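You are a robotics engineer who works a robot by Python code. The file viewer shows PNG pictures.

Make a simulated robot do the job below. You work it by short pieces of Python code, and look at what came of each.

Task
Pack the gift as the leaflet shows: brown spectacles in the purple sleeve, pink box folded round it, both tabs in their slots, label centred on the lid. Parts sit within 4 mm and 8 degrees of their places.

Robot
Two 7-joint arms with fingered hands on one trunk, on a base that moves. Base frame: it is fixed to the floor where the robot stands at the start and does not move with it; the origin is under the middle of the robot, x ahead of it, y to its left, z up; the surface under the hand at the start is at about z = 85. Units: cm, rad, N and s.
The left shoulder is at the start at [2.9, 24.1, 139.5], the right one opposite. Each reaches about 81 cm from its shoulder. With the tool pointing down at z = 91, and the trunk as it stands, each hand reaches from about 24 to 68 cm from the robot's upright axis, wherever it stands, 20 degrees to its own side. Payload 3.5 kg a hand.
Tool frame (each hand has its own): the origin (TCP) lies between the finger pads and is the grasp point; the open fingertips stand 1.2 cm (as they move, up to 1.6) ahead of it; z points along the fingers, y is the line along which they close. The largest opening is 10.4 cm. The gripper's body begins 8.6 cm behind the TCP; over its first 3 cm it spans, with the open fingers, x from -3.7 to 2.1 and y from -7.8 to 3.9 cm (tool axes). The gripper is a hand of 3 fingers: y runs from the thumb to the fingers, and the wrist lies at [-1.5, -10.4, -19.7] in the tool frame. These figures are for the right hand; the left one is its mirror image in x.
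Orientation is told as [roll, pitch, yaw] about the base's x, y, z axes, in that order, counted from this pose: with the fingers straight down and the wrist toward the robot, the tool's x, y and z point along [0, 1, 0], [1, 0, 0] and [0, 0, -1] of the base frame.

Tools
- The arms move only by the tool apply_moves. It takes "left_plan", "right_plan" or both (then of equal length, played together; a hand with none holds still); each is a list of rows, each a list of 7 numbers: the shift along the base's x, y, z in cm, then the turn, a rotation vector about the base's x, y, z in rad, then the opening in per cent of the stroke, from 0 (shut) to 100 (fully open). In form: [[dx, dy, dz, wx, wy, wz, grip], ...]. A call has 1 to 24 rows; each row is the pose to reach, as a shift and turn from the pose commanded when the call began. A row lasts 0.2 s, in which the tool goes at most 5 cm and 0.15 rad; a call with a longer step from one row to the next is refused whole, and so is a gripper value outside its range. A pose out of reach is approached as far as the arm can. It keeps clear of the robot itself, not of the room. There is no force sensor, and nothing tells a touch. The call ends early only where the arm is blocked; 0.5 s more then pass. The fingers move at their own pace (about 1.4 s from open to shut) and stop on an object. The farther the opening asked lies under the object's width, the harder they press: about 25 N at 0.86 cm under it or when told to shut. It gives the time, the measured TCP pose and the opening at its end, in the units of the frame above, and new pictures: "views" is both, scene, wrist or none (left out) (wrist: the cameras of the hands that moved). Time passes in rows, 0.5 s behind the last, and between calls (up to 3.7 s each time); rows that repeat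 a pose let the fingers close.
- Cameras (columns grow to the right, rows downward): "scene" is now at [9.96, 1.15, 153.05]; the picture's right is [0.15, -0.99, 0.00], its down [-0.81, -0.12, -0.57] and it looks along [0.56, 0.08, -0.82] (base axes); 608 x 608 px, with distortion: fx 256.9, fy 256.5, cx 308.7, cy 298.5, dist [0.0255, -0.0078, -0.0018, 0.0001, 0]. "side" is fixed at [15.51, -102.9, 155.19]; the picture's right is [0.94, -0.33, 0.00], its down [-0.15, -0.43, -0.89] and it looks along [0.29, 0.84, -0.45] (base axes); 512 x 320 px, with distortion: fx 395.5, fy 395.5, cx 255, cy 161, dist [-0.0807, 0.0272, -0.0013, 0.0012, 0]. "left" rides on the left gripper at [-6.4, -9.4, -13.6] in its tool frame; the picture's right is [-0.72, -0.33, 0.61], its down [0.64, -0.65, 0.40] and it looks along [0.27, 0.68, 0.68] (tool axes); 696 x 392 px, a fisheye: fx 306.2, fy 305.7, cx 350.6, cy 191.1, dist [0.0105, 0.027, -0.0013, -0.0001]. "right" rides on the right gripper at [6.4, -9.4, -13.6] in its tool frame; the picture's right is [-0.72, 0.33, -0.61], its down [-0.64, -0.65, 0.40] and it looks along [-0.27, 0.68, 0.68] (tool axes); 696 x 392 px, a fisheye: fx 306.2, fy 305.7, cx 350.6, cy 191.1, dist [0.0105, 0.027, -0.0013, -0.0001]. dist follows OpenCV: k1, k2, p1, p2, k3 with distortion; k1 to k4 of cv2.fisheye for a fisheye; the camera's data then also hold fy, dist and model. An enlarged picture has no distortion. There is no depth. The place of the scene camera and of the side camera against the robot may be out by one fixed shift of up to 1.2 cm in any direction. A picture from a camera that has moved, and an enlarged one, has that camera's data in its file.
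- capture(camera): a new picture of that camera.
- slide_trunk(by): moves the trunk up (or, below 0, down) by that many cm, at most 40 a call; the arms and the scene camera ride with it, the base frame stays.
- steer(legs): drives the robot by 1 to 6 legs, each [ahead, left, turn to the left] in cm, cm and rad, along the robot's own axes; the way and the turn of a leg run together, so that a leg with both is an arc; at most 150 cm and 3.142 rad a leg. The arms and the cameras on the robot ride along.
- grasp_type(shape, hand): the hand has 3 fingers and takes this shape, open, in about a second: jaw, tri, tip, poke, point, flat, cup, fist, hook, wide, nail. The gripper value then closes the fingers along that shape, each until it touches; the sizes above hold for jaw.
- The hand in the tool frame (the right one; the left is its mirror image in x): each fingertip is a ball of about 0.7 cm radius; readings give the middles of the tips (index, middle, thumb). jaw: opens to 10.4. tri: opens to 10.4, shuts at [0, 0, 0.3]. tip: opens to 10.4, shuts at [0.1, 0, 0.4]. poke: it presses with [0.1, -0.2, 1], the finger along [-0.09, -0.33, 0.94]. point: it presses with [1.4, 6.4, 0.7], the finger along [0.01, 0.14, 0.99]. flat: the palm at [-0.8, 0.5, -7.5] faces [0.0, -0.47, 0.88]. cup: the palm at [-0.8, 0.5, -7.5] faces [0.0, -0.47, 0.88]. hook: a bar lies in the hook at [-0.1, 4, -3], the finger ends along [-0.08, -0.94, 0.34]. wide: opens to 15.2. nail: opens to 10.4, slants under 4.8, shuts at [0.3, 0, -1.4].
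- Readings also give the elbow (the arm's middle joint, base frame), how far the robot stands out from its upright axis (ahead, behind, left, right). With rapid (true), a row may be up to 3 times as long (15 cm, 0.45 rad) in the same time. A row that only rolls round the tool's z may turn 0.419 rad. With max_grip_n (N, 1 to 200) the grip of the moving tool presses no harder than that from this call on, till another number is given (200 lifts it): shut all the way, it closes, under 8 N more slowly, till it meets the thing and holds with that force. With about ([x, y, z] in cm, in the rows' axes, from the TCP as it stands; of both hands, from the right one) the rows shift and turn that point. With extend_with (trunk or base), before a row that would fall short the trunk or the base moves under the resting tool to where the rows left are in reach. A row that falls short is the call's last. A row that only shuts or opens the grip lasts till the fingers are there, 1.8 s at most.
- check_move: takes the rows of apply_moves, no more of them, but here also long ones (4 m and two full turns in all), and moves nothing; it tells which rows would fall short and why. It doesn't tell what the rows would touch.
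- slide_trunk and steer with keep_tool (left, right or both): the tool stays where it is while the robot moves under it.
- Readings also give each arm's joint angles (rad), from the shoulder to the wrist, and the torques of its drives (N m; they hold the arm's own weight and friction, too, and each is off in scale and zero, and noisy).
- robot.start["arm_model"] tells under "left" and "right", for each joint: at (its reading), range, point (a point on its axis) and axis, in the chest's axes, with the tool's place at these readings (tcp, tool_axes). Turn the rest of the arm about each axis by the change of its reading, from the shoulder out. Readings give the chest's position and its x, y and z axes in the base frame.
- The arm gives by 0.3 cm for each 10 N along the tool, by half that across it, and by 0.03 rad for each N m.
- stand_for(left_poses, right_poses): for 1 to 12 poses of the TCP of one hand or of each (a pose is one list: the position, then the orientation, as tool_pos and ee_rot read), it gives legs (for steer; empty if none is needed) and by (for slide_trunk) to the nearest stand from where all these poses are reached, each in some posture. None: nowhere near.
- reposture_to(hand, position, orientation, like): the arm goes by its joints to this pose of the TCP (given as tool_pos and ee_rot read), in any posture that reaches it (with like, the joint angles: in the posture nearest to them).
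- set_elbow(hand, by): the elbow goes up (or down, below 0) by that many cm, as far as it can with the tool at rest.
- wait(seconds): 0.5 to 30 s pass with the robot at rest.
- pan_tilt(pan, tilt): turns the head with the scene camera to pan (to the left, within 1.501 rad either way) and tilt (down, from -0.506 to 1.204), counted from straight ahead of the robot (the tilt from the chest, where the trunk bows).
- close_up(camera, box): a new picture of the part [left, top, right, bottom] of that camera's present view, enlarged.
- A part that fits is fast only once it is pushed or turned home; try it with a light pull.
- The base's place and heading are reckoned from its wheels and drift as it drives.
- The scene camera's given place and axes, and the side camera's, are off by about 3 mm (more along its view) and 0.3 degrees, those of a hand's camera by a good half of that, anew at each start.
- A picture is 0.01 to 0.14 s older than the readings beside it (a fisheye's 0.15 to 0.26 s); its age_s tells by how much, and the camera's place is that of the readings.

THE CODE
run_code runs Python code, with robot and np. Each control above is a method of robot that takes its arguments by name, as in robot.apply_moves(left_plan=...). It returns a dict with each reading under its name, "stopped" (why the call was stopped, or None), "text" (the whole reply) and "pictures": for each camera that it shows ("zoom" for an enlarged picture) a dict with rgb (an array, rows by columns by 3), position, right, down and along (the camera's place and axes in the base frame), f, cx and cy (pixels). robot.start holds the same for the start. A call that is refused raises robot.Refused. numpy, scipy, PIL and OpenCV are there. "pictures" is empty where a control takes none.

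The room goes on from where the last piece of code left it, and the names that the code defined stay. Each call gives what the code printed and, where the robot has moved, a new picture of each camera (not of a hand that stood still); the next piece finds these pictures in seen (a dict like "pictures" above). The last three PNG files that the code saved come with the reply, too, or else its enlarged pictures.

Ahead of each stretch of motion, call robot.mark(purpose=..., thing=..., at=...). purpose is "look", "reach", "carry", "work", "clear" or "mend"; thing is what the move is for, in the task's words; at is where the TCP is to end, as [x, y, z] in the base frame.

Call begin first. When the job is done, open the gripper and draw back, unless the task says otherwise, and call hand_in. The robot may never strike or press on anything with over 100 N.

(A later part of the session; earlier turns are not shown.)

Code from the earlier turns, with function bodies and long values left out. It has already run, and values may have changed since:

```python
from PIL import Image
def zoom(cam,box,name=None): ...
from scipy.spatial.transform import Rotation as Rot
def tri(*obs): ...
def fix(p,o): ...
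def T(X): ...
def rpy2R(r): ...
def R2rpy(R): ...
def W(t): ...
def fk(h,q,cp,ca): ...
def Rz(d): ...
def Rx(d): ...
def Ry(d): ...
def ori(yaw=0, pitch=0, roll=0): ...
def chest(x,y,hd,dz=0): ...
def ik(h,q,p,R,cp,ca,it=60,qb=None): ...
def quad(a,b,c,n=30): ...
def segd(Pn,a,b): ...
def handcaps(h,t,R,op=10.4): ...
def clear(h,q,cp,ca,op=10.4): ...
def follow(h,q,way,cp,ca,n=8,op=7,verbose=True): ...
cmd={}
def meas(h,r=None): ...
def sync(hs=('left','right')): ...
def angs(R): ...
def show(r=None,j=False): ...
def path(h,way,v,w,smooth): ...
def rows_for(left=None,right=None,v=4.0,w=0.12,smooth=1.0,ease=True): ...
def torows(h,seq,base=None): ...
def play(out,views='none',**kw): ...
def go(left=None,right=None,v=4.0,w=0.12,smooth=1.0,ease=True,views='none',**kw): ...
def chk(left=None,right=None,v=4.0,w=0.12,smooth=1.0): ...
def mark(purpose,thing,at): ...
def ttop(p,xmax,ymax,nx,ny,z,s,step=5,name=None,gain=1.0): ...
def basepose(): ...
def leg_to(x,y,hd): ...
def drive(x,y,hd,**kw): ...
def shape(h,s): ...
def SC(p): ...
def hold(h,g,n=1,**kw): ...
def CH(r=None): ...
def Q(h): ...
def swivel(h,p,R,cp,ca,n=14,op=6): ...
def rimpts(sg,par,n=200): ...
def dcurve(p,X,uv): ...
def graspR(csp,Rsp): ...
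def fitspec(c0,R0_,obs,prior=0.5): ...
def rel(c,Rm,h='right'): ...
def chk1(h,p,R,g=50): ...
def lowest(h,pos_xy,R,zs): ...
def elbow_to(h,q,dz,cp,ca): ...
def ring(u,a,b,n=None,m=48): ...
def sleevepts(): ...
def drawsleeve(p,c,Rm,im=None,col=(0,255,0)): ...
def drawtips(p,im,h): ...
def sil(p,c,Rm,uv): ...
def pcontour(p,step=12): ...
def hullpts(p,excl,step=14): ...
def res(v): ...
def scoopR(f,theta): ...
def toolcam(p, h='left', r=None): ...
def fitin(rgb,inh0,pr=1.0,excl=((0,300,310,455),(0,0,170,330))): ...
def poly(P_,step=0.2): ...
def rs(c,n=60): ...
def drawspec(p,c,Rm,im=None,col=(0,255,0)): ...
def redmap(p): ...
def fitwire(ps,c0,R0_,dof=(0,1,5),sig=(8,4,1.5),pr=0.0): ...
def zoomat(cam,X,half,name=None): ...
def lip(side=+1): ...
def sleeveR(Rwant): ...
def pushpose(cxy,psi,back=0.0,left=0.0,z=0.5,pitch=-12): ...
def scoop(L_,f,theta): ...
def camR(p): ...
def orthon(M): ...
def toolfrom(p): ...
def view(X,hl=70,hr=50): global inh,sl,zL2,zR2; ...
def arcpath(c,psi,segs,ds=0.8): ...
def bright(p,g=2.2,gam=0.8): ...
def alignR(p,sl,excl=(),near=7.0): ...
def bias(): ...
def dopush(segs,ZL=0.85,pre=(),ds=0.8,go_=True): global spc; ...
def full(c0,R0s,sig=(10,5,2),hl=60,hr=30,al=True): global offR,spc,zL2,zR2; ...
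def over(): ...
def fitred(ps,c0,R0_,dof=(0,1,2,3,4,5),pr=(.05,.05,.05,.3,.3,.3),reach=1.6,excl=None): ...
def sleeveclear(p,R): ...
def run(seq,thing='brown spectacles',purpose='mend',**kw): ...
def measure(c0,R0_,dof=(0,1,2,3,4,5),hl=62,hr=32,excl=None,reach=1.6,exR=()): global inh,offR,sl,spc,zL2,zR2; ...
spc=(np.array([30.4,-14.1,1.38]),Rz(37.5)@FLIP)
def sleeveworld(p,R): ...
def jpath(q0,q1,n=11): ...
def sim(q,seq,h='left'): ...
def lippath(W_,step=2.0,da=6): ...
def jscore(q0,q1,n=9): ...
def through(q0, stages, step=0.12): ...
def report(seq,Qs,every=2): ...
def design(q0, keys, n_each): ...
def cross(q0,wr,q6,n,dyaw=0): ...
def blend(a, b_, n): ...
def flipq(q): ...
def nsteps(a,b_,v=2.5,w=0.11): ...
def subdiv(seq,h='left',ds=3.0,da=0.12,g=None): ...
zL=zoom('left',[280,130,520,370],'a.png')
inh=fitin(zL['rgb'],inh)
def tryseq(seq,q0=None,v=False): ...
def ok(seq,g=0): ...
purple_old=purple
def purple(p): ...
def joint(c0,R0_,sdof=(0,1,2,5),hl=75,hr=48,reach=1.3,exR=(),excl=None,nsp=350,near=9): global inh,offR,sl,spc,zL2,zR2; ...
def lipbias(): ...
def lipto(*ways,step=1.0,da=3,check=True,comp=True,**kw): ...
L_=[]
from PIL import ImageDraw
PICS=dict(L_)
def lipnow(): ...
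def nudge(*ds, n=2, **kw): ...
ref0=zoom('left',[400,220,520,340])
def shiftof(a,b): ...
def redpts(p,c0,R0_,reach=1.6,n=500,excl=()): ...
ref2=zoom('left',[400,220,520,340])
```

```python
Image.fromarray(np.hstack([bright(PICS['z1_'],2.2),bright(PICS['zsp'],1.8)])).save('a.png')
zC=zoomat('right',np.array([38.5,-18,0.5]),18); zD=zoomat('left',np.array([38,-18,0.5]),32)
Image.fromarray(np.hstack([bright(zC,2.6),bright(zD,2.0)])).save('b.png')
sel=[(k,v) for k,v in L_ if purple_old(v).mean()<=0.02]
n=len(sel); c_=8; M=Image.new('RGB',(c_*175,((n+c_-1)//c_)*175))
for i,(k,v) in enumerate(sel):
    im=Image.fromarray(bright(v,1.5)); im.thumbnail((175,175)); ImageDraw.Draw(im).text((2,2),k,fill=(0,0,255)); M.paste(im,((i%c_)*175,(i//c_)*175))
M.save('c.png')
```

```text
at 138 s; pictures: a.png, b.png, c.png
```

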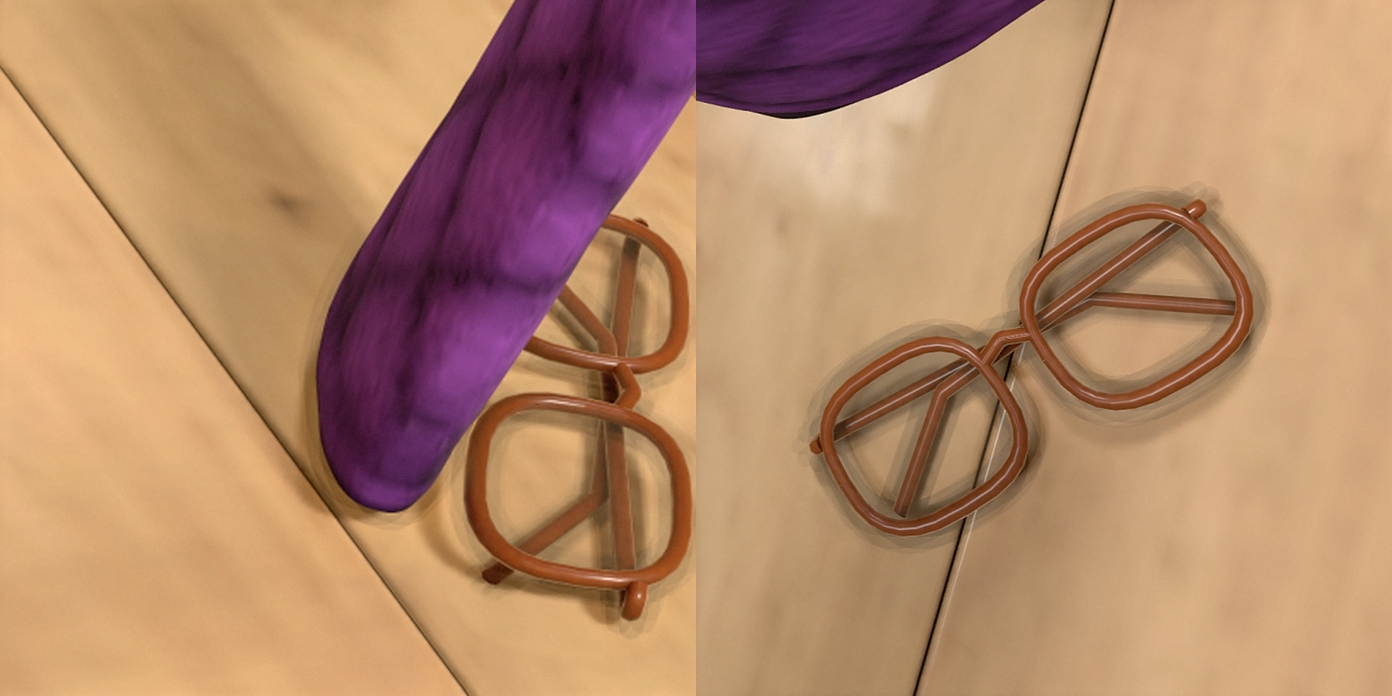

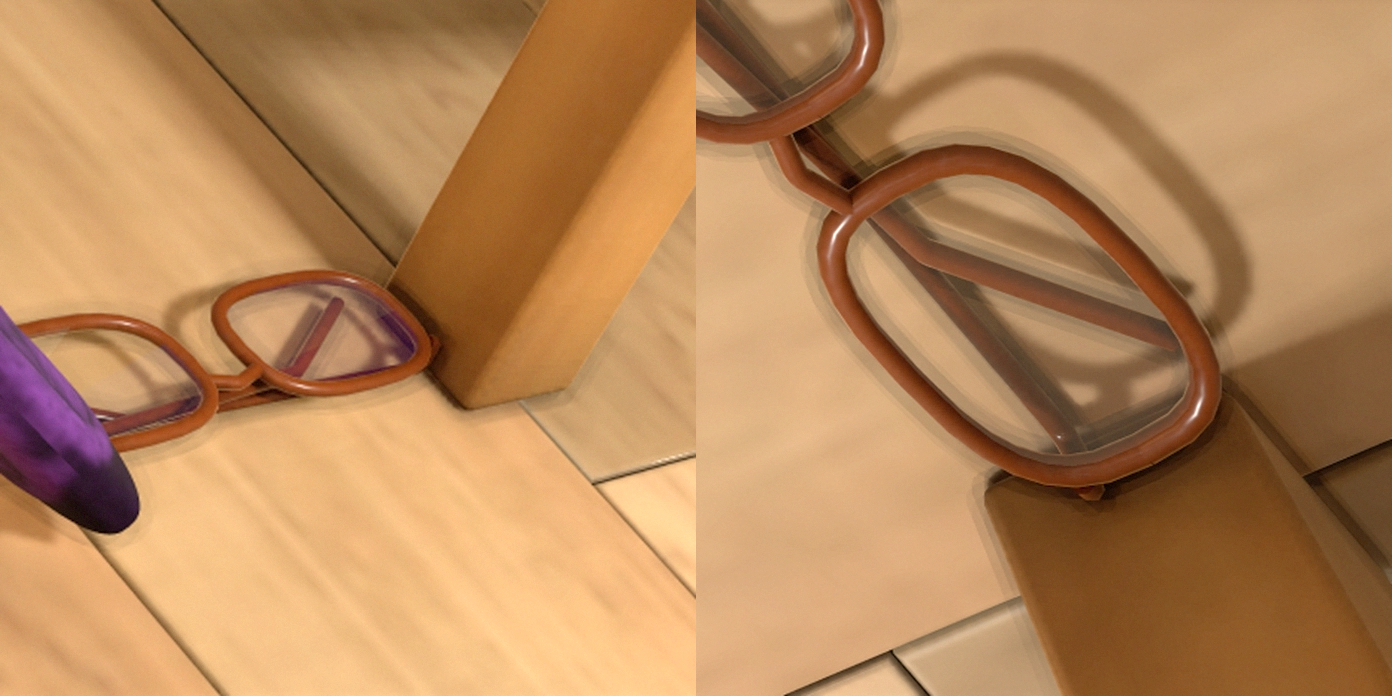

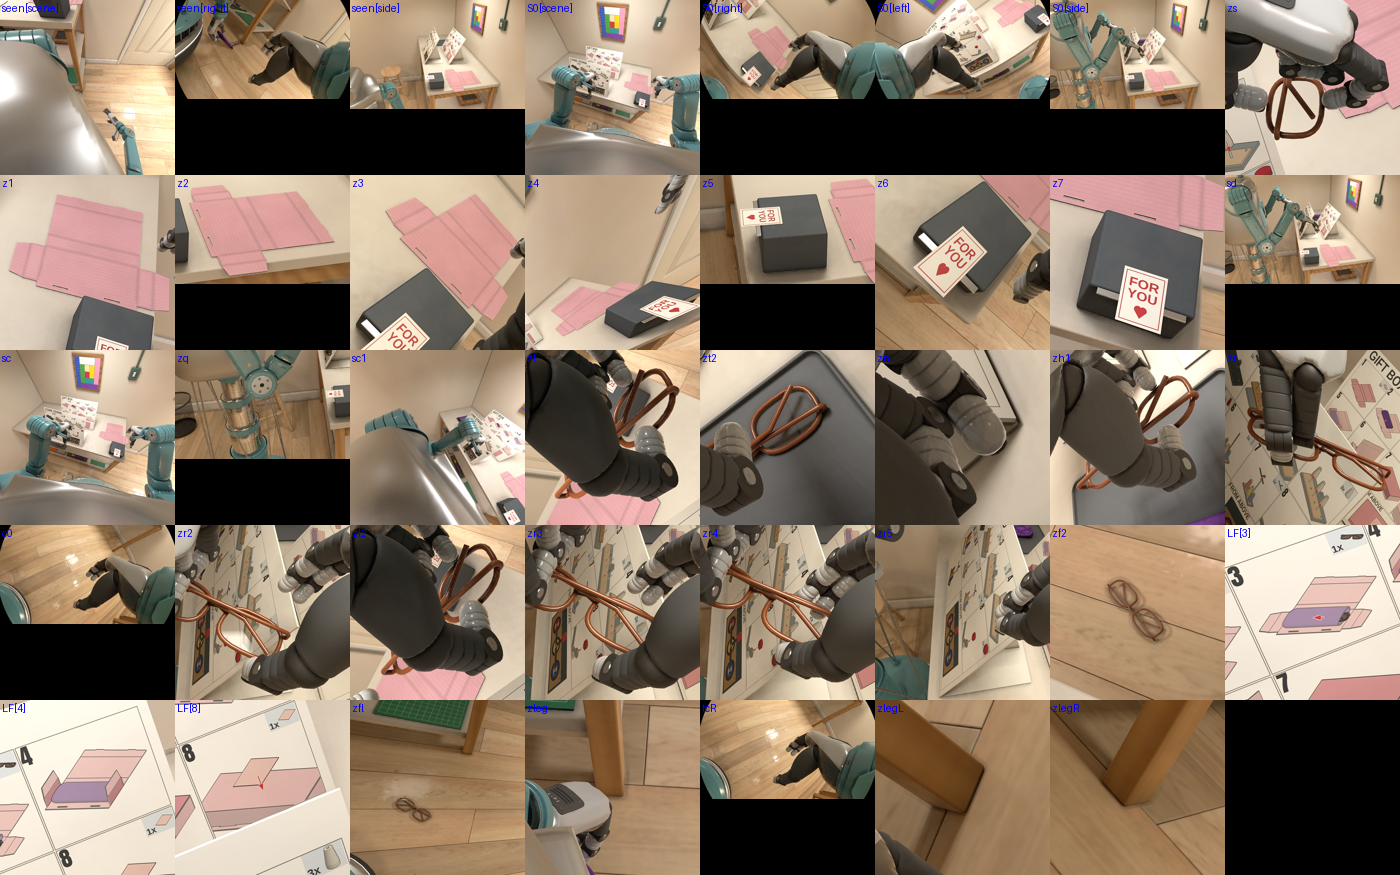

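```python
nudge((0.45,0,-0.15,0))
ref2=zoom('left',[400,220,520,340]); shiftof(ref0,ref2)
joint(*spc,sdof=(0,1,2,3,4,5),nsp=600)
```

```text
t 138.5 stopped None base [-19.16 -13.07] -63.7 chest z 90.71
  left [ 16.38 -19.17  12.41] [-174.01  -46.98    4.41] w 1.73 err [-0.13 -0.26  0.05] 0.005 elb [ 15.   -13.84  60.34]
     q [ 0.36  0.29 -1.2   0.73 -0.35 -0.53 -0.45] tq [-0.78  2.94  0.47  0.96 -0.09 -0.64 -0.11] tips [[-0.64, 1.17, 0.37], [1.11, 1.45, 0.5], [-0.13, -1.99, 0.29]]
  right [  6.97 -47.94  28.14] [24.99 18.05 10.03] w 7.24 err [ 0.14 -0.04  0.03] 0.001 elb [-23.43 -51.01  62.98]
     q [ 0.9  -0.01 -1.11  0.63  1.85 -0.76 -1.77] tq [ 7.32 -3.74  1.49  3.44  0.47 -0.31  0.04] tips [[0.64, 4.33, 0.39], [-1.13, 4.3, 0.41], [0.0, -4.4, 0.27]]
lip cmd [ 27.37 -18.34   0.54] meas [ 27.2  -18.63   0.56]
corner [532. 268.] -> [477. 219.] edge 458.0 -> 386.0
mouth in tool [-0.62  0.63 16.09] rot [-3.23 -2.22  0.32] offR [-0.34 -0.36  0.03] res L 0.31 R 0.62 mm
lip [ 27.04 -18.46   0.2 ] upper [ 28.72 -18.3    1.82] theta 46.2 f 3.0 roll 1.1
spec [ 34.27 -18.02   0.71] yaw 4.1 elev -0.1 roll 0.0 [600, 600]
at 138 s; pictures: scene, left, side, a.png, b.png
```

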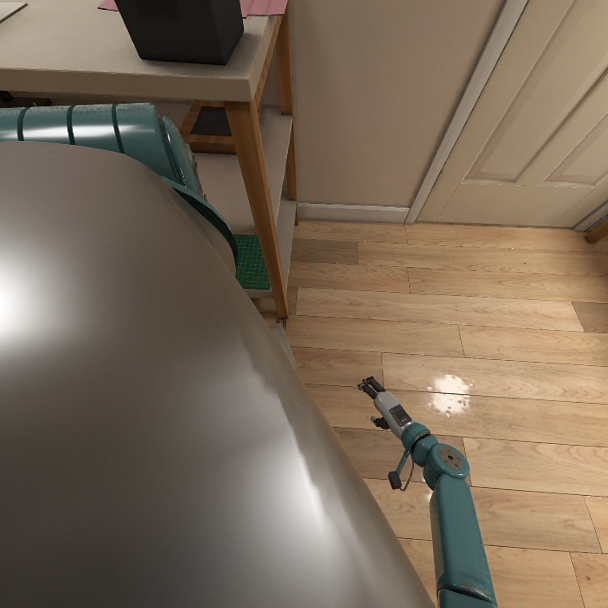

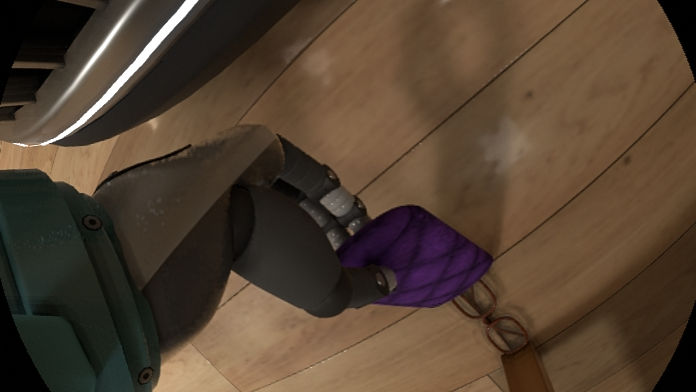

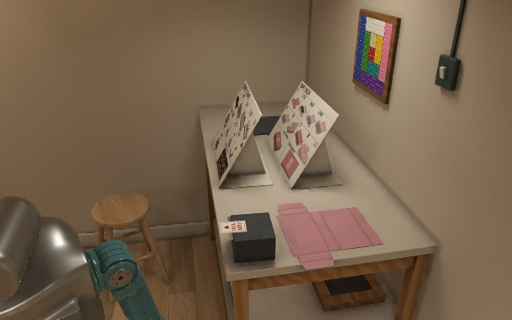

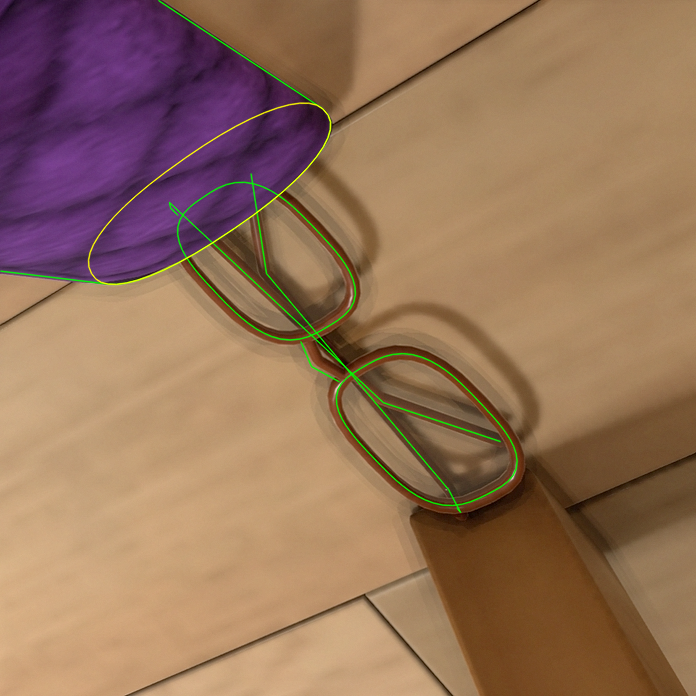

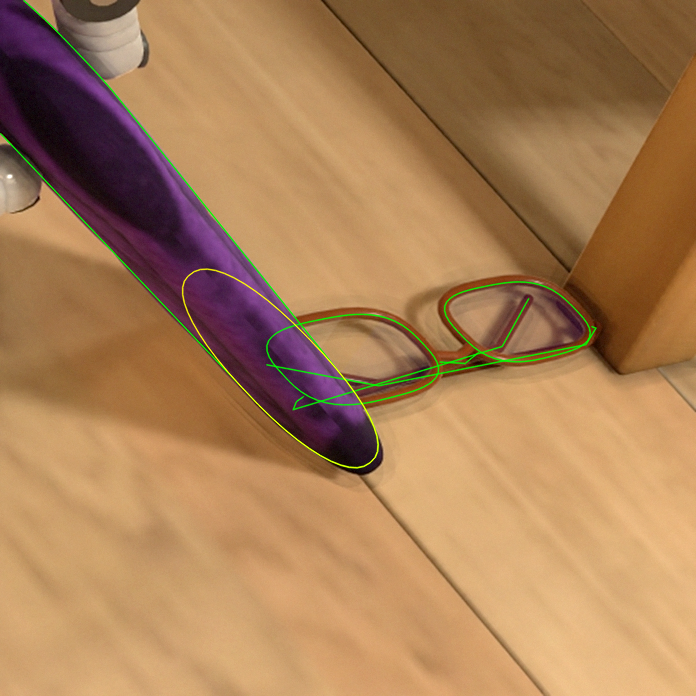

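```python
nudge((0.4,0,0,0),(0.1,0,0.5,0),(0.05,0,0.5,0))
ref2=zoom('left',[400,220,520,340]); shiftof(ref0,ref2)
joint(*spc,sdof=(0,1,2,3,4,5),nsp=600)
```

```text
t 140.2 stopped None base [-19.16 -13.07] -63.7 chest z 90.71
  left [ 17.04 -18.95  13.47] [-174.01  -46.98    4.47] w 1.73 err [-0.02 -0.04  0.11] 0.005 elb [ 17.14 -12.97  60.9 ]
     q [ 0.35  0.36 -1.2   0.85 -0.3  -0.58 -0.48] tq [-0.48  3.17  0.68  0.84 -0.27 -0.59 -0.05] tips [[-0.55, 1.23, 0.26], [1.13, 1.42, 0.32], [-0.02, -2.19, 0.3]]
  right [  6.97 -47.94  28.14] [24.99 18.05 10.03] w 7.24 err [ 0.14 -0.04  0.03] 0.001 elb [-23.43 -51.01  62.98]
     q [ 0.9  -0.01 -1.11  0.63  1.85 -0.76 -1.78] tq [ 7.6  -3.67  1.48  3.5   0.44 -0.3   0.03] tips [[0.64, 4.33, 0.39], [-1.13, 4.3, 0.41], [0.0, -4.4, 0.27]]
lip cmd [ 27.59 -18.39   1.14] meas [ 27.53 -18.47   1.22]
corner [532. 268.] -> [464. 191.] edge 458.0 -> 341.0
mouth in tool [-0.81  1.34 15.98] rot [-6.1  -2.97  3.1 ] offR [-0.37 -0.43 -0.04] res L 0.33 R 0.61 mm
lip [ 26.94 -18.26   0.75] upper [ 28.72 -18.21   2.29] theta 49.2 f 4.1 roll -1.3
spec [ 34.26 -17.96   1.05] yaw 2.9 elev -3.5 roll -1.0 [600, 600]
at 140 s; pictures: scene, left, side, a.png, b.png
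```

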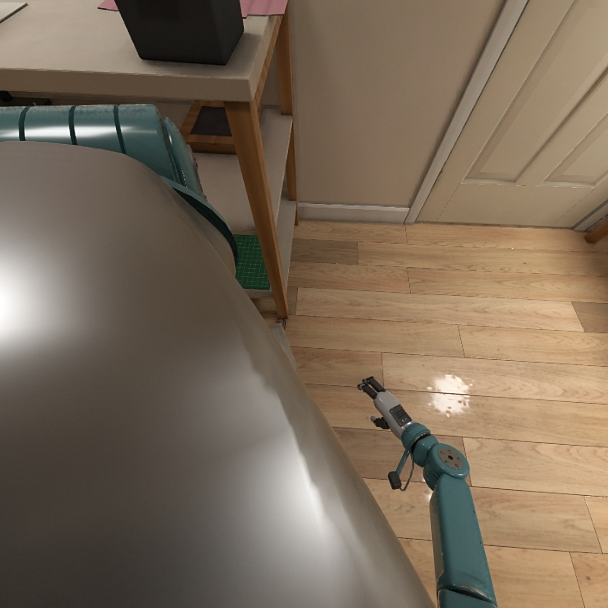

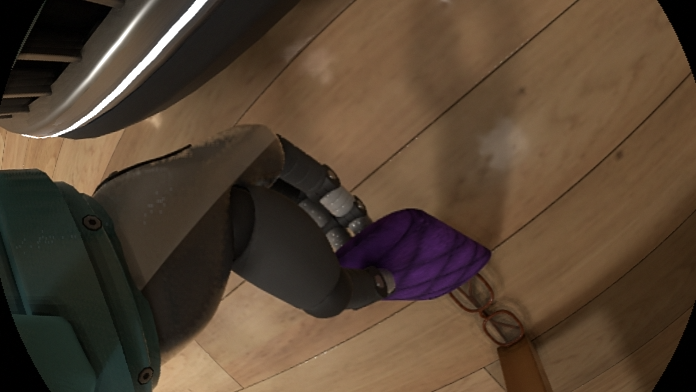

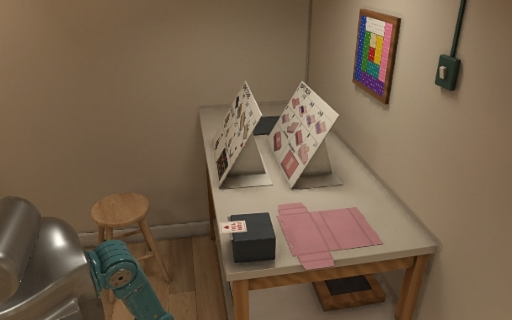

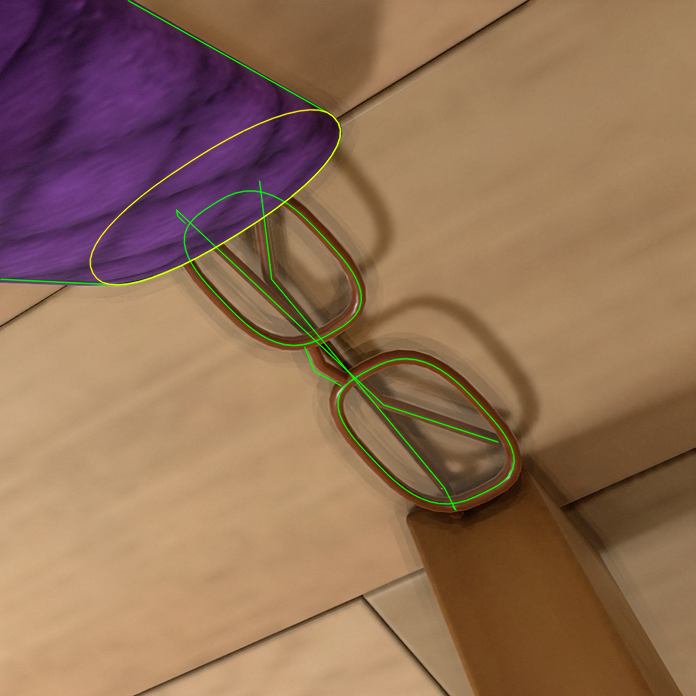

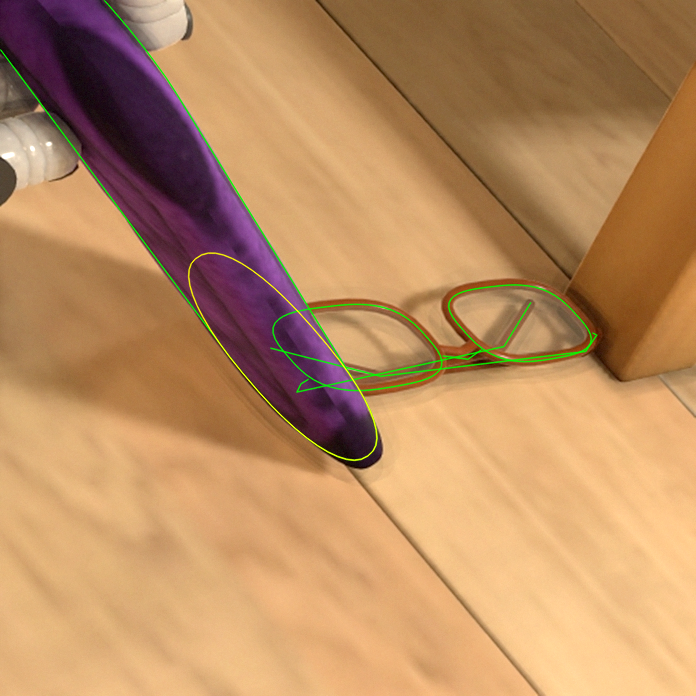

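```python
def about(pose,c,Rm,t=(0,0,0)):
    c=np.array(c,float); return (c+Rm@(pose[0]-c)+np.array(t,float),Rm@pose[1])
p0=cmd['left']; seq=[about(p0,[40.9,-19.55,0],Rz(-3.4*u)) for u in (0.33,0.66,1.0)]
p1=seq[-1]; seq+=[(p1[0]+np.array(d),p1[1]) for d in ([-0.05,0,-0.35],[-0.15,0,-0.7],[-0.7,0,-0.8],[-1.4,0,-0.8],[-2.2,0,-0.6])]
run([a+(0,) for a in seq])
joint(*spc,sdof=(0,1,2,3,4,5),nsp=600)
```

```text
t 142.2 stopped None base [-19.16 -13.07] -63.7 chest z 90.68
  left [ 14.96 -17.61  12.8 ] [-177.74  -47.5     4.3 ] w 1.64 err [ 0.02 -0.11  0.04] 0.006 elb [ 14.93 -12.97  60.45]
     q [ 0.33  0.3  -1.25  0.76 -0.42 -0.57 -0.39] tq [-1.32  1.91  0.05  1.5   0.04 -0.24 -0.07] tips [[-0.56, 1.21, 0.36], [1.14, 1.43, 0.4], [-0.05, -1.98, 0.25]]
  right [  6.97 -47.94  28.14] [24.99 18.05 10.03] w 7.24 err [ 0.14 -0.04  0.03] 0.001 elb [-23.43 -51.01  62.98]
     q [ 0.9  -0.01 -1.11  0.63  1.85 -0.76 -1.77] tq [ 7.47 -3.88  1.48  3.4   0.46 -0.29  0.01] tips [[0.64, 4.33, 0.39], [-1.13, 4.3, 0.41], [0.0, -4.4, 0.27]]
mouth in tool [-0.63  0.06 16.04] rot [-1.49 -2.35  0.58] offR [-0.35 -0.22  0.04] res L 0.40 R 0.59 mm
lip [ 25.85 -17.7    1.15] upper [ 27.48 -17.66   2.84] theta 44.0 f -0.4 roll 0.9
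spec [ 33.98 -17.76   0.98] yaw 0.8 elev 0.1 roll 0.0 [600, 600]
at 142 s; pictures: scene, left, side, a.png, b.png
```

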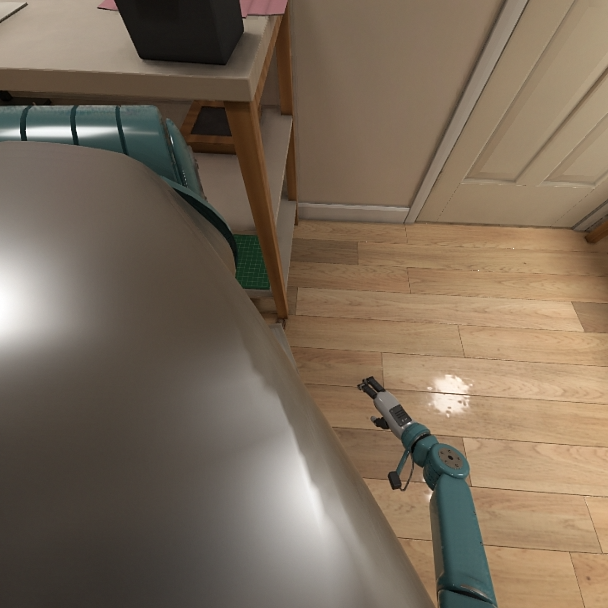

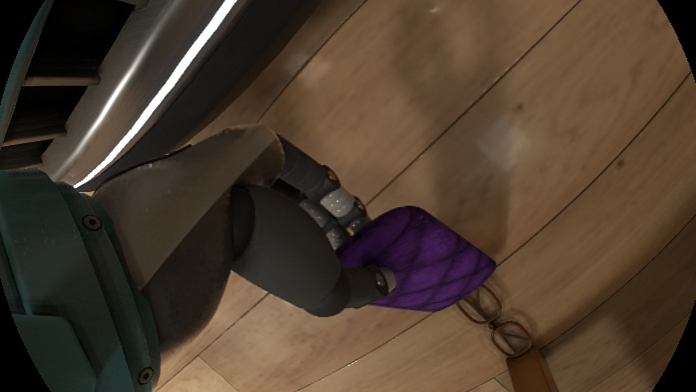

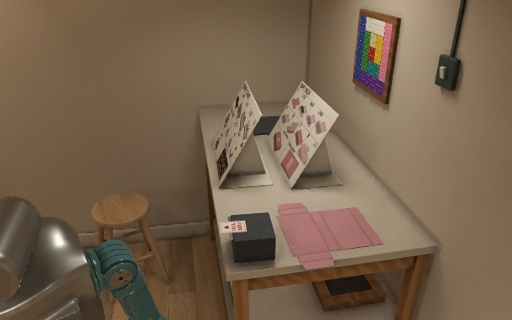

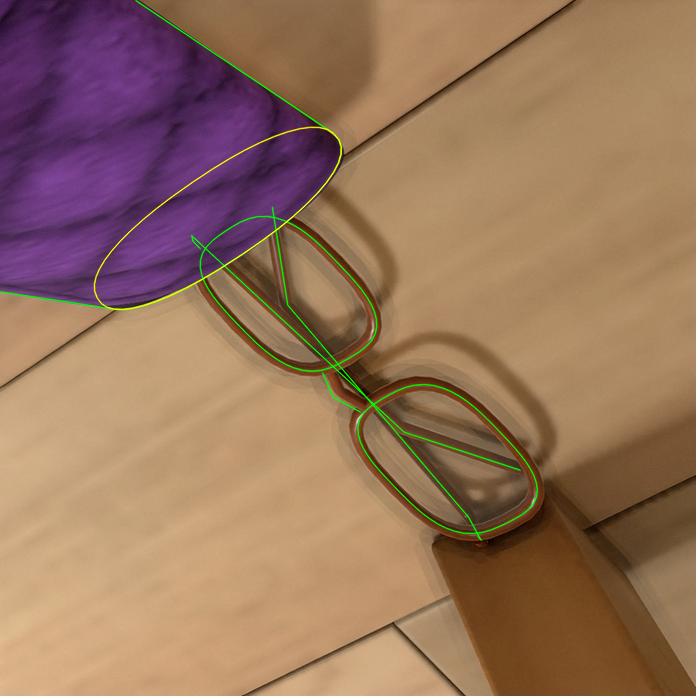

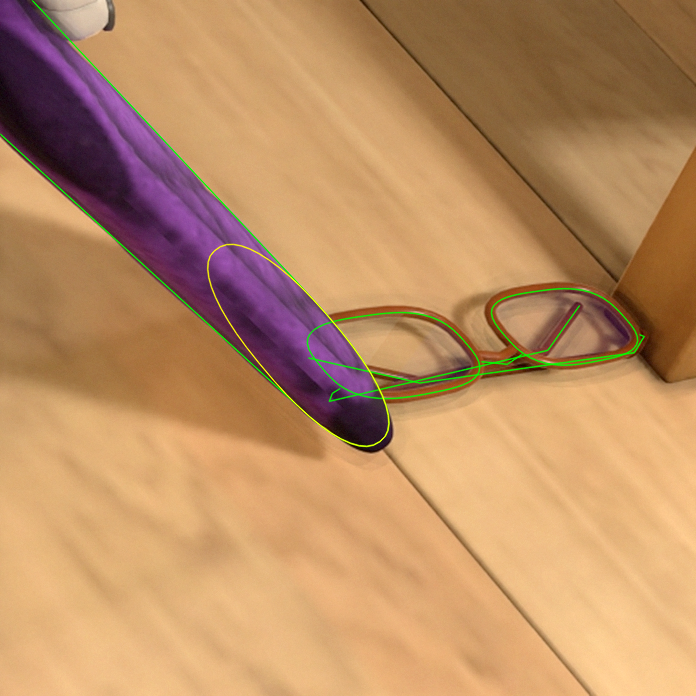

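```python
def upose(U,theta,f=0.5):
    R=sleeveR(scoopR(f,theta)); return np.array(U,float)-R@lip(-1),R
LF_,Z0_,YC=40.72,-0.33,-17.8
def boxpt(al,s,back=0.0):
    a=np.radians(al); return np.array([LF_-1.4*np.sin(a)-(13.3+back)*np.cos(a)+s*np.sin(a),YC,Z0_+(13.3+back)*np.sin(a)+s*np.cos(a)])
cp,ca=CH()
plan=[upose(boxpt(0,1.5,0.8),55),upose(boxpt(0,1.2,0.6),67),upose(boxpt(0,1.0,-1.5),67),upose(boxpt(10,1.0,-1.2),58),upose(boxpt(25,1.0,-0.6),56),upose(boxpt(40,1.0,-0.4),55),upose(boxpt(52,1.0,-0.2),52),upose(boxpt(62,1.0,-0.4),44),upose(boxpt(68,1.0,-0.5),38),upose(boxpt(55,1.9,-1),55),upose(boxpt(48,1.9,-6),48),upose(boxpt(45,1.9,-11),45)]
q=Q('left'); cur=cmd['left']
for e in plan:
    for a in blend(cur,e,4): q,ep,er,pts=ik('left',q,a[0],a[1],cp,ca,20)
    cur=e; print(np.round(e[0],1),'wr',np.round(pts[5],1),'elb',np.round(pts[3],1),np.round(q,2),'%.2f'%(ep+20*er),clear('left',q,cp,ca,2))
print(ok(plan))
```

```text
[ 16.2 -17.9  13.4] wr [ 12.8 -18.5  35.5] elb [ 20.4 -12.3  61.8] [ 0.4   0.48 -1.35  0.95 -0.04 -0.43 -0.63] 0.00 (np.float64(14.4), 'upper', 'leg')
[ 19.1 -17.8  15. ] wr [ 20.5 -18.4  37.4] elb [ 27.  -14.8  64.4] [ 0.63  0.66 -1.71  1.04  0.49 -0.17 -0.82] 0.00 (np.float64(7.5), 'upper', 'leg')
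[ 21.2 -17.8  14.8] wr [ 22.6 -18.4  37.2] elb [ 27.6 -16.   64.6] [ 0.7   0.66 -1.84  0.99  0.58 -0.09 -0.82] 0.00 (np.float64(6.7), 'upper', 'leg')
[ 18.9 -17.9  15.6] wr [ 16.8 -18.5  37.8] elb [ 24.4 -11.3  63.8] [ 0.42  0.63 -1.37  1.12  0.14 -0.41 -0.75] 0.00 (np.float64(10.8), 'upper', 'leg')
[ 18.8 -17.9  18.4] wr [ 15.8 -18.5  40.6] elb [25.8 -9.5 65.1] [ 0.37  0.71 -1.32  1.32  0.06 -0.56 -0.7 ] 0.00 (np.float64(10.2), 'upper', 'leg')
[ 20.1 -17.9  21. ] wr [ 16.8 -18.5  43.1] elb [27.8 -8.5 66.9] [ 0.36  0.8  -1.31  1.47  0.06 -0.63 -0.69] 0.00 (np.float64(9.0), 'upper', 'leg')
[ 21.3 -17.9  22.3] wr [ 16.8 -18.5  44.2] elb [28.2 -8.  67.5] [ 0.34  0.83 -1.29  1.53  0.01 -0.7  -0.66] 0.00 (np.float64(8.5), 'upper', 'table')
[ 21.7 -17.9  21.6] wr [ 14.2 -18.5  42.6] elb [25.9 -8.  65.8] [ 0.31  0.74 -1.26  1.45 -0.16 -0.82 -0.59] 0.00 (np.float64(10.9), 'upper', 'leg')
[ 22.  -17.9  20.6] wr [ 12.3 -18.6  40.8] elb [23.6 -8.6 64.3] [ 0.3   0.65 -1.25  1.34 -0.27 -0.89 -0.53] 0.00 (np.float64(12.6), 'upper', 'leg')
[ 23.6 -17.9  23.1] wr [ 20.3 -18.5  45.2] elb [30.3 -8.1 69.2] [ 0.39  0.92 -1.3   1.55  0.14 -0.61 -0.74] 0.00 (np.float64(5.8), 'upper', 'table')
[ 24.3 -17.9  17.3] wr [ 18.3 -18.5  38.8] elb [ 25.2 -10.   64.6] [ 0.38  0.68 -1.26  1.18 -0.04 -0.56 -0.68] 0.00 (np.float64(10.6), 'upper', 'leg')
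[ 27.  -17.9  12.9] wr [ 19.9 -18.5  34.1] elb [ 21.  -13.7  61.7] [ 0.44  0.47 -1.23  0.72 -0.12 -0.35 -0.66] 0.00 (np.float64(11.0), 'ttip', 'leg')
(True, 'every row is in reach')
at 142 s; pictures: scene, side
```

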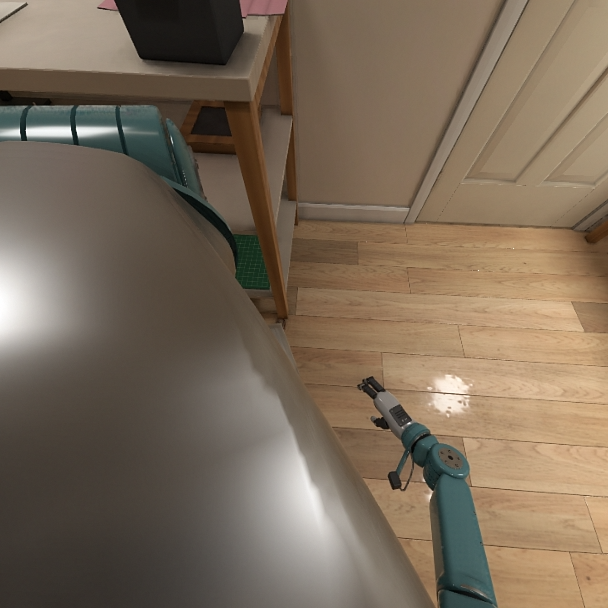

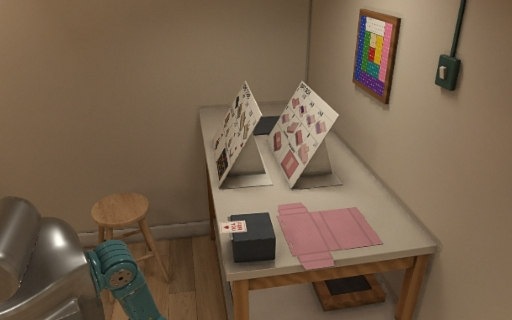

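```python
def goto(*poses,step=1.0,da=3.5,**kw):
    cur=cmd['left']; seq=[]
    for e in poses:
        L0=cur[0]+cur[1]@lip(1)
        n=int(np.ceil(max(np.linalg.norm(e[0]+e[1]@lip(1)-L0)/step,np.degrees(np.linalg.norm(Rot.from_matrix(e[1]@cur[1].T).as_rotvec()))/da,1)))
        seq+=blend(cur,e,n); cur=e
    run([a+(0,) for a in seq],**kw)
goto(upose([26.7,-17.7,2.2],54),upose([26.8,-17.7,1.5],65),max_grip_n=22)
joint(*spc,sdof=(0,1,2,3,4,5),nsp=600)
```

```text
t 144.2 stopped None base [-19.16 -13.07] -63.7 chest z 90.68
  left [ 18.59 -17.94  15.5 ] [-179.    -26.18    2.64] w 1.44 err [-0.05 -0.2   0.1 ] 0.006 elb [ 26.73 -13.4   64.77]
     q [ 0.57  0.67 -1.6   1.09  0.4  -0.25 -0.81] tq [ 0.13  5.13  0.37  1.53 -0.03  0.2  -0.03] tips [[-0.43, 1.36, 0.4], [1.14, 1.43, 0.4], [0.0, -1.85, 0.27]]
  right [  6.97 -47.94  28.14] [24.99 18.05 10.03] w 7.24 err [ 0.14 -0.04  0.03] 0.001 elb [-23.43 -51.01  62.98]
     q [ 0.9  -0.01 -1.11  0.63  1.85 -0.76 -1.77] tq [ 7.51 -3.7   1.44  3.47  0.44 -0.27  0.04] tips [[0.64, 4.33, 0.39], [-1.13, 4.3, 0.41], [0.0, -4.4, 0.27]]
mouth in tool [-0.37 -0.53 16.33] rot [ 1.96 -1.99  0.12] offR [-0.52 -0.33 -0.29] res L 0.41 R 0.63 mm
lip [ 25.39 -18.05   0.52] upper [ 27.45 -18.01   1.63] theta 61.9 f 0.0 roll 0.5
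spec [ 34.09 -17.59   0.34] yaw 0.6 elev 0.4 roll 0.4 [600, 600]
at 144 s; pictures: scene, left, side, a.png, b.png
```

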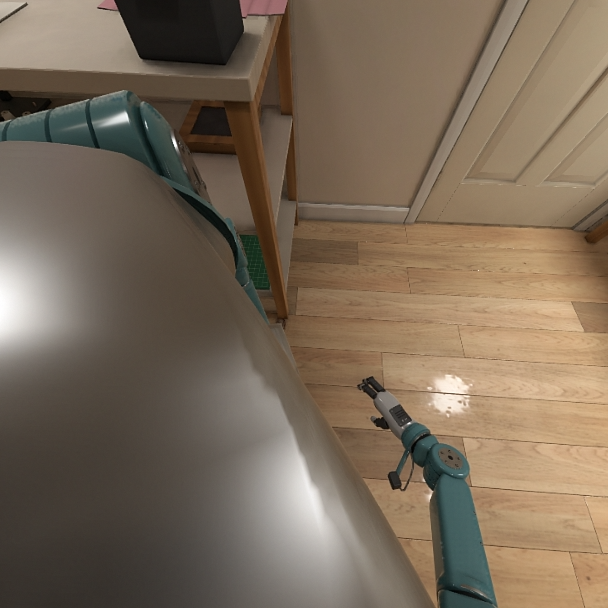

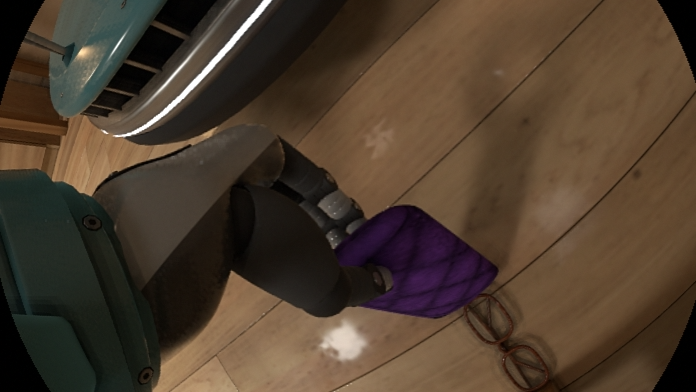

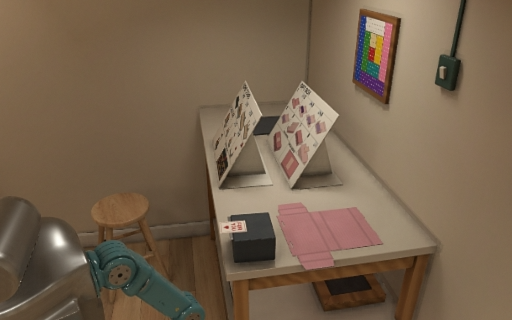

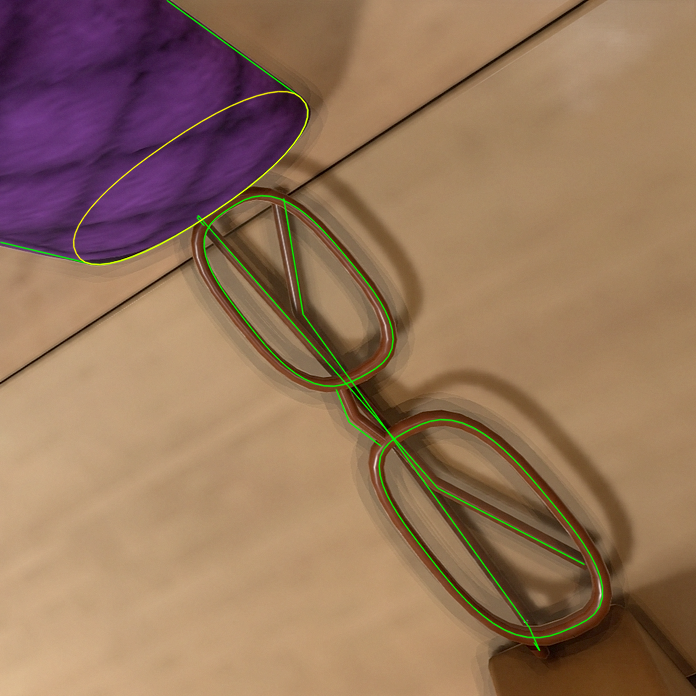

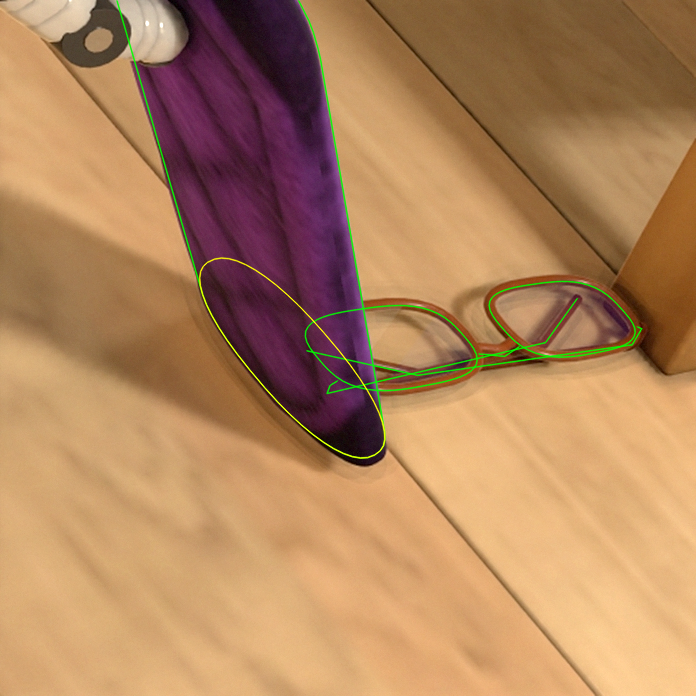

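```python
def inhand(fixz=False):
    global inh,zL
    zL=zoom('left',[280,130,520,370]); inh=fitin(zL['rgb'],inh); p,R=meas('left'); s_=(p+R@inh[0],R@inh[1])
    print('   lower',p+R@lip(1),'upper',p+R@lip(-1),'theta %.1f'%-np.degrees(np.arcsin(s_[1][2,0])))
inhand()
refS=zoom('left',[400,220,520,340])
nudge((-0.8,0.25,0,3.0),(0,0,-0.6,0))
ref2=zoom('left',[400,220,520,340]); shiftof(refS,ref2); inhand()
zB=zoomat('right',np.array([26.5,-18,0.5]),30); Image.fromarray(bright(zB,2.4)).save('b.png')
```

```text
mouth [-0.4  -0.6  15.87] closed end [ 0.13 -0.3  -1.67] rot [ 0.98 -1.73  0.84] res 0.45
   lower [ 25.09 -18.14   0.99] upper [ 27.18 -18.14   2.06] theta 62.8
t 145.4 stopped None base [-19.16 -13.07] -63.7 chest z 90.68
  left [ 18.68 -17.69  15.24] [-178.88  -23.66    2.81] w 1.31 err [ 0.07 -0.19  0.12] 0.006 elb [ 26.98 -14.61  64.49]
     q [ 0.63  0.67 -1.72  1.05  0.51 -0.16 -0.83] tq [ 0.91  5.    0.55  1.59  0.03  0.19 -0.01] tips [[-0.72, 1.23, 0.55], [1.26, 1.51, 0.43], [0.31, -1.96, 0.31]]
  right [  6.97 -47.94  28.14] [24.99 18.05 10.03] w 7.24 err [ 0.14 -0.04  0.03] 0.001 elb [-23.43 -51.01  62.98]
     q [ 0.9  -0.01 -1.11  0.63  1.85 -0.76 -1.77] tq [ 7.55 -3.61  1.53  3.34  0.46 -0.33  0.01] tips [[0.64, 4.33, 0.39], [-1.13, 4.3, 0.41], [0.0, -4.4, 0.27]]
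lip cmd [ 24.42 -17.67   0.32] meas [ 24.54 -17.93   0.46]
corner [510. 279.] -> [573. 328.] edge 462.0 -> 459.0
mouth [-0.92 -0.98 15.88] closed end [ 0.17 -0.38 -1.62] rot [ 1.49 -3.8  14.67] res 0.53
   lower [ 24.93 -17.12   0.58] upper [ 26.99 -17.68   1.55] theta 64.4
at 145 s; pictures: scene, side, b.png
```

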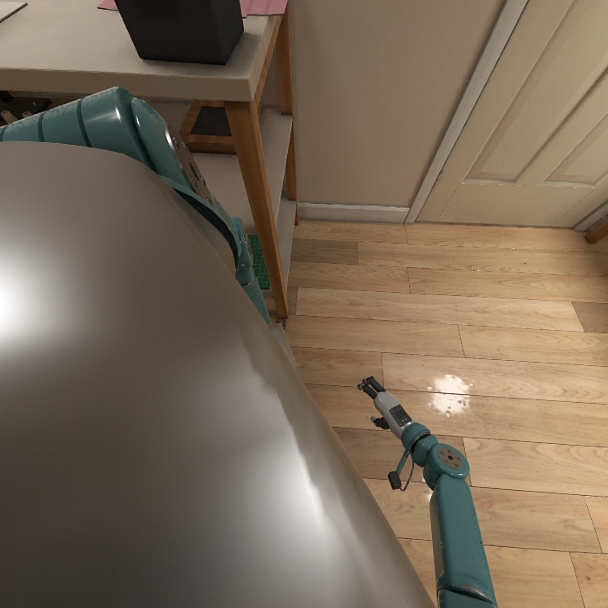

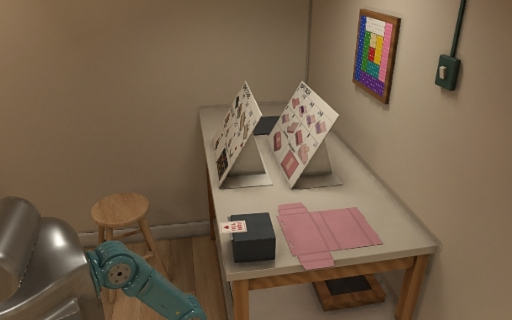

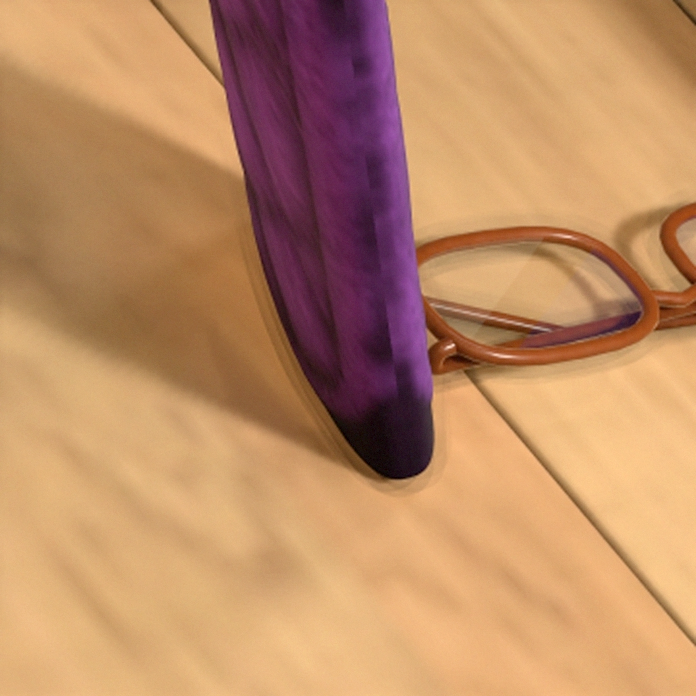

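```python
nudge((-0.2,0,0.2,0),(0,0,0,0),max_grip_n=16)
inhand(); Image.fromarray(bright(zL,1.7)).save('a.png')
```

```text
t 146.4 stopped None base [-19.16 -13.07] -63.7 chest z 90.68
  left [ 18.48 -17.73  15.38] [-178.94  -23.49    2.75] w 1.42 err [ 0.08 -0.23  0.06] 0.004 elb [ 27.39 -14.55  64.54]
     q [ 0.62  0.67 -1.71  1.06  0.5  -0.17 -0.83] tq [1.11 5.42 0.22 1.49 0.02 0.18 0.01] tips [[-0.72, 1.32, 0.52], [1.17, 1.32, 0.36], [0.02, -2.0, 0.25]]
  right [  6.96 -47.93  28.14] [24.99 18.05 10.03] w 7.24 err [ 0.13 -0.03  0.03] 0.001 elb [-23.43 -51.01  62.98]
     q [ 0.9  -0.01 -1.11  0.63  1.85 -0.76 -1.77] tq [ 7.48 -3.64  1.41  3.45  0.45 -0.3   0.01] tips [[0.64, 4.33, 0.39], [-1.13, 4.3, 0.41], [0.0, -4.4, 0.27]]
lip cmd [ 24.6  -16.86   0.64] meas [ 24.69 -17.16   0.7 ]
mouth [ 0.12 -0.73 15.96] closed end [ 0.1  -0.35 -1.59] rot [1.27 0.09 0.06] res 0.47
   lower [ 24.46 -18.5    0.57] upper [ 26.58 -18.47   1.55] theta 65.1
at 146 s; pictures: scene, side, a.png
```

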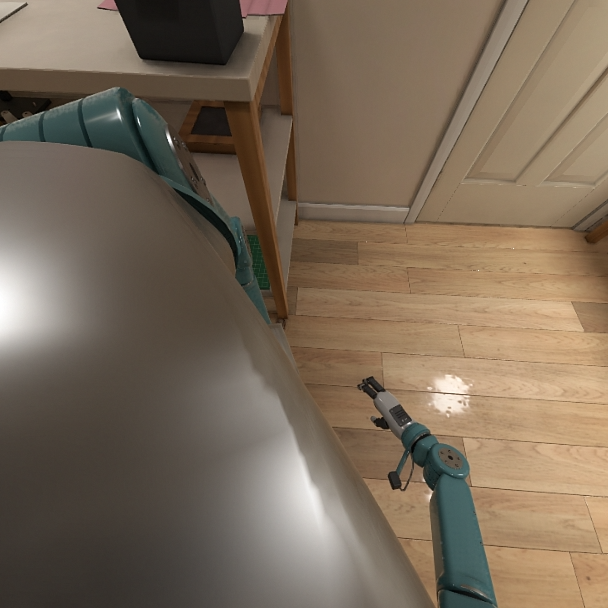

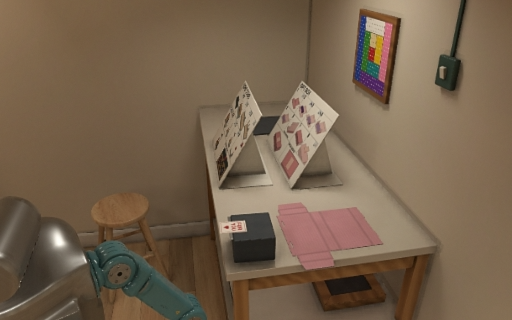

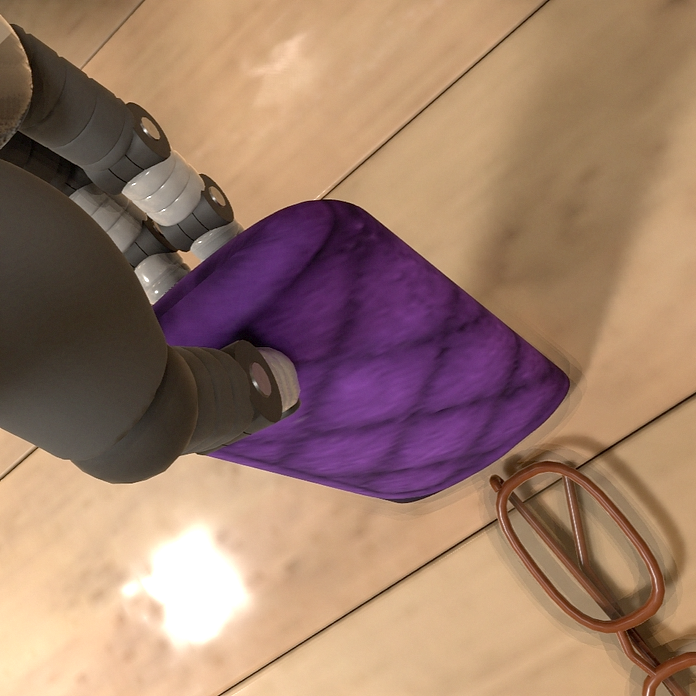

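```python
def uto(U,theta,f=0.5,**kw):
    e=upose(U,theta,f); b=lipbias(); goto((e[0]+b,e[1]),**kw)
uto([26.9,-17.75,1.1],65.5,step=0.4)
inhand()
joint(np.array([34.05,-17.72,0.87]),spc[1],sdof=(0,1,2,3,4,5),nsp=600)
```

```text
t 147.5 stopped None base [-19.16 -13.07] -63.7 chest z 90.69
  left [ 18.82 -17.67  14.89] [-179.51  -23.43   -0.06] w 1.46 err [ 0.03 -0.25 -0.04] 0.004 elb [ 27.18 -16.21  64.35]
     q [ 0.7   0.64 -1.85  1.03  0.63 -0.16 -0.83] tq [2.16 4.31 0.13 1.18 0.11 0.24 0.  ] tips [[-0.63, 1.23, 0.37], [1.17, 1.32, 0.36], [0.0, -2.09, 0.38]]
  right [  6.97 -47.94  28.14] [24.99 18.05 10.03] w 7.24 err [ 0.14 -0.04  0.03] 0.001 elb [-23.43 -51.01  62.98]
     q [ 0.9  -0.01 -1.11  0.63  1.85 -0.76 -1.77] tq [ 7.48 -3.74  1.61  3.56  0.45 -0.32  0.03] tips [[0.64, 4.33, 0.39], [-1.13, 4.3, 0.41], [0.0, -4.4, 0.27]]
mouth [-0.14 -0.73 15.94] closed end [ 0.11 -0.4  -1.6 ] rot [ 1.08 -0.82  0.66] res 0.48
   lower [ 24.75 -17.45   0.07] upper [ 26.89 -17.46   1.04] theta 65.5
mouth in tool [-0.14 -0.7  16.12] rot [ 1.46 -0.98  0.17] offR [-0.39 -0.36 -0.07] res L 0.28 R 0.68 mm
lip [ 24.84 -17.45   0.07] upper [ 26.97 -17.44   1.05] theta 65.3 f 2.9 roll -1.0
spec [ 34.09 -17.74   0.7 ] yaw 0.6 elev 0.6 roll -0.6 [600, 600]
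at 147 s; pictures: scene, left, side, a.png, b.png
```

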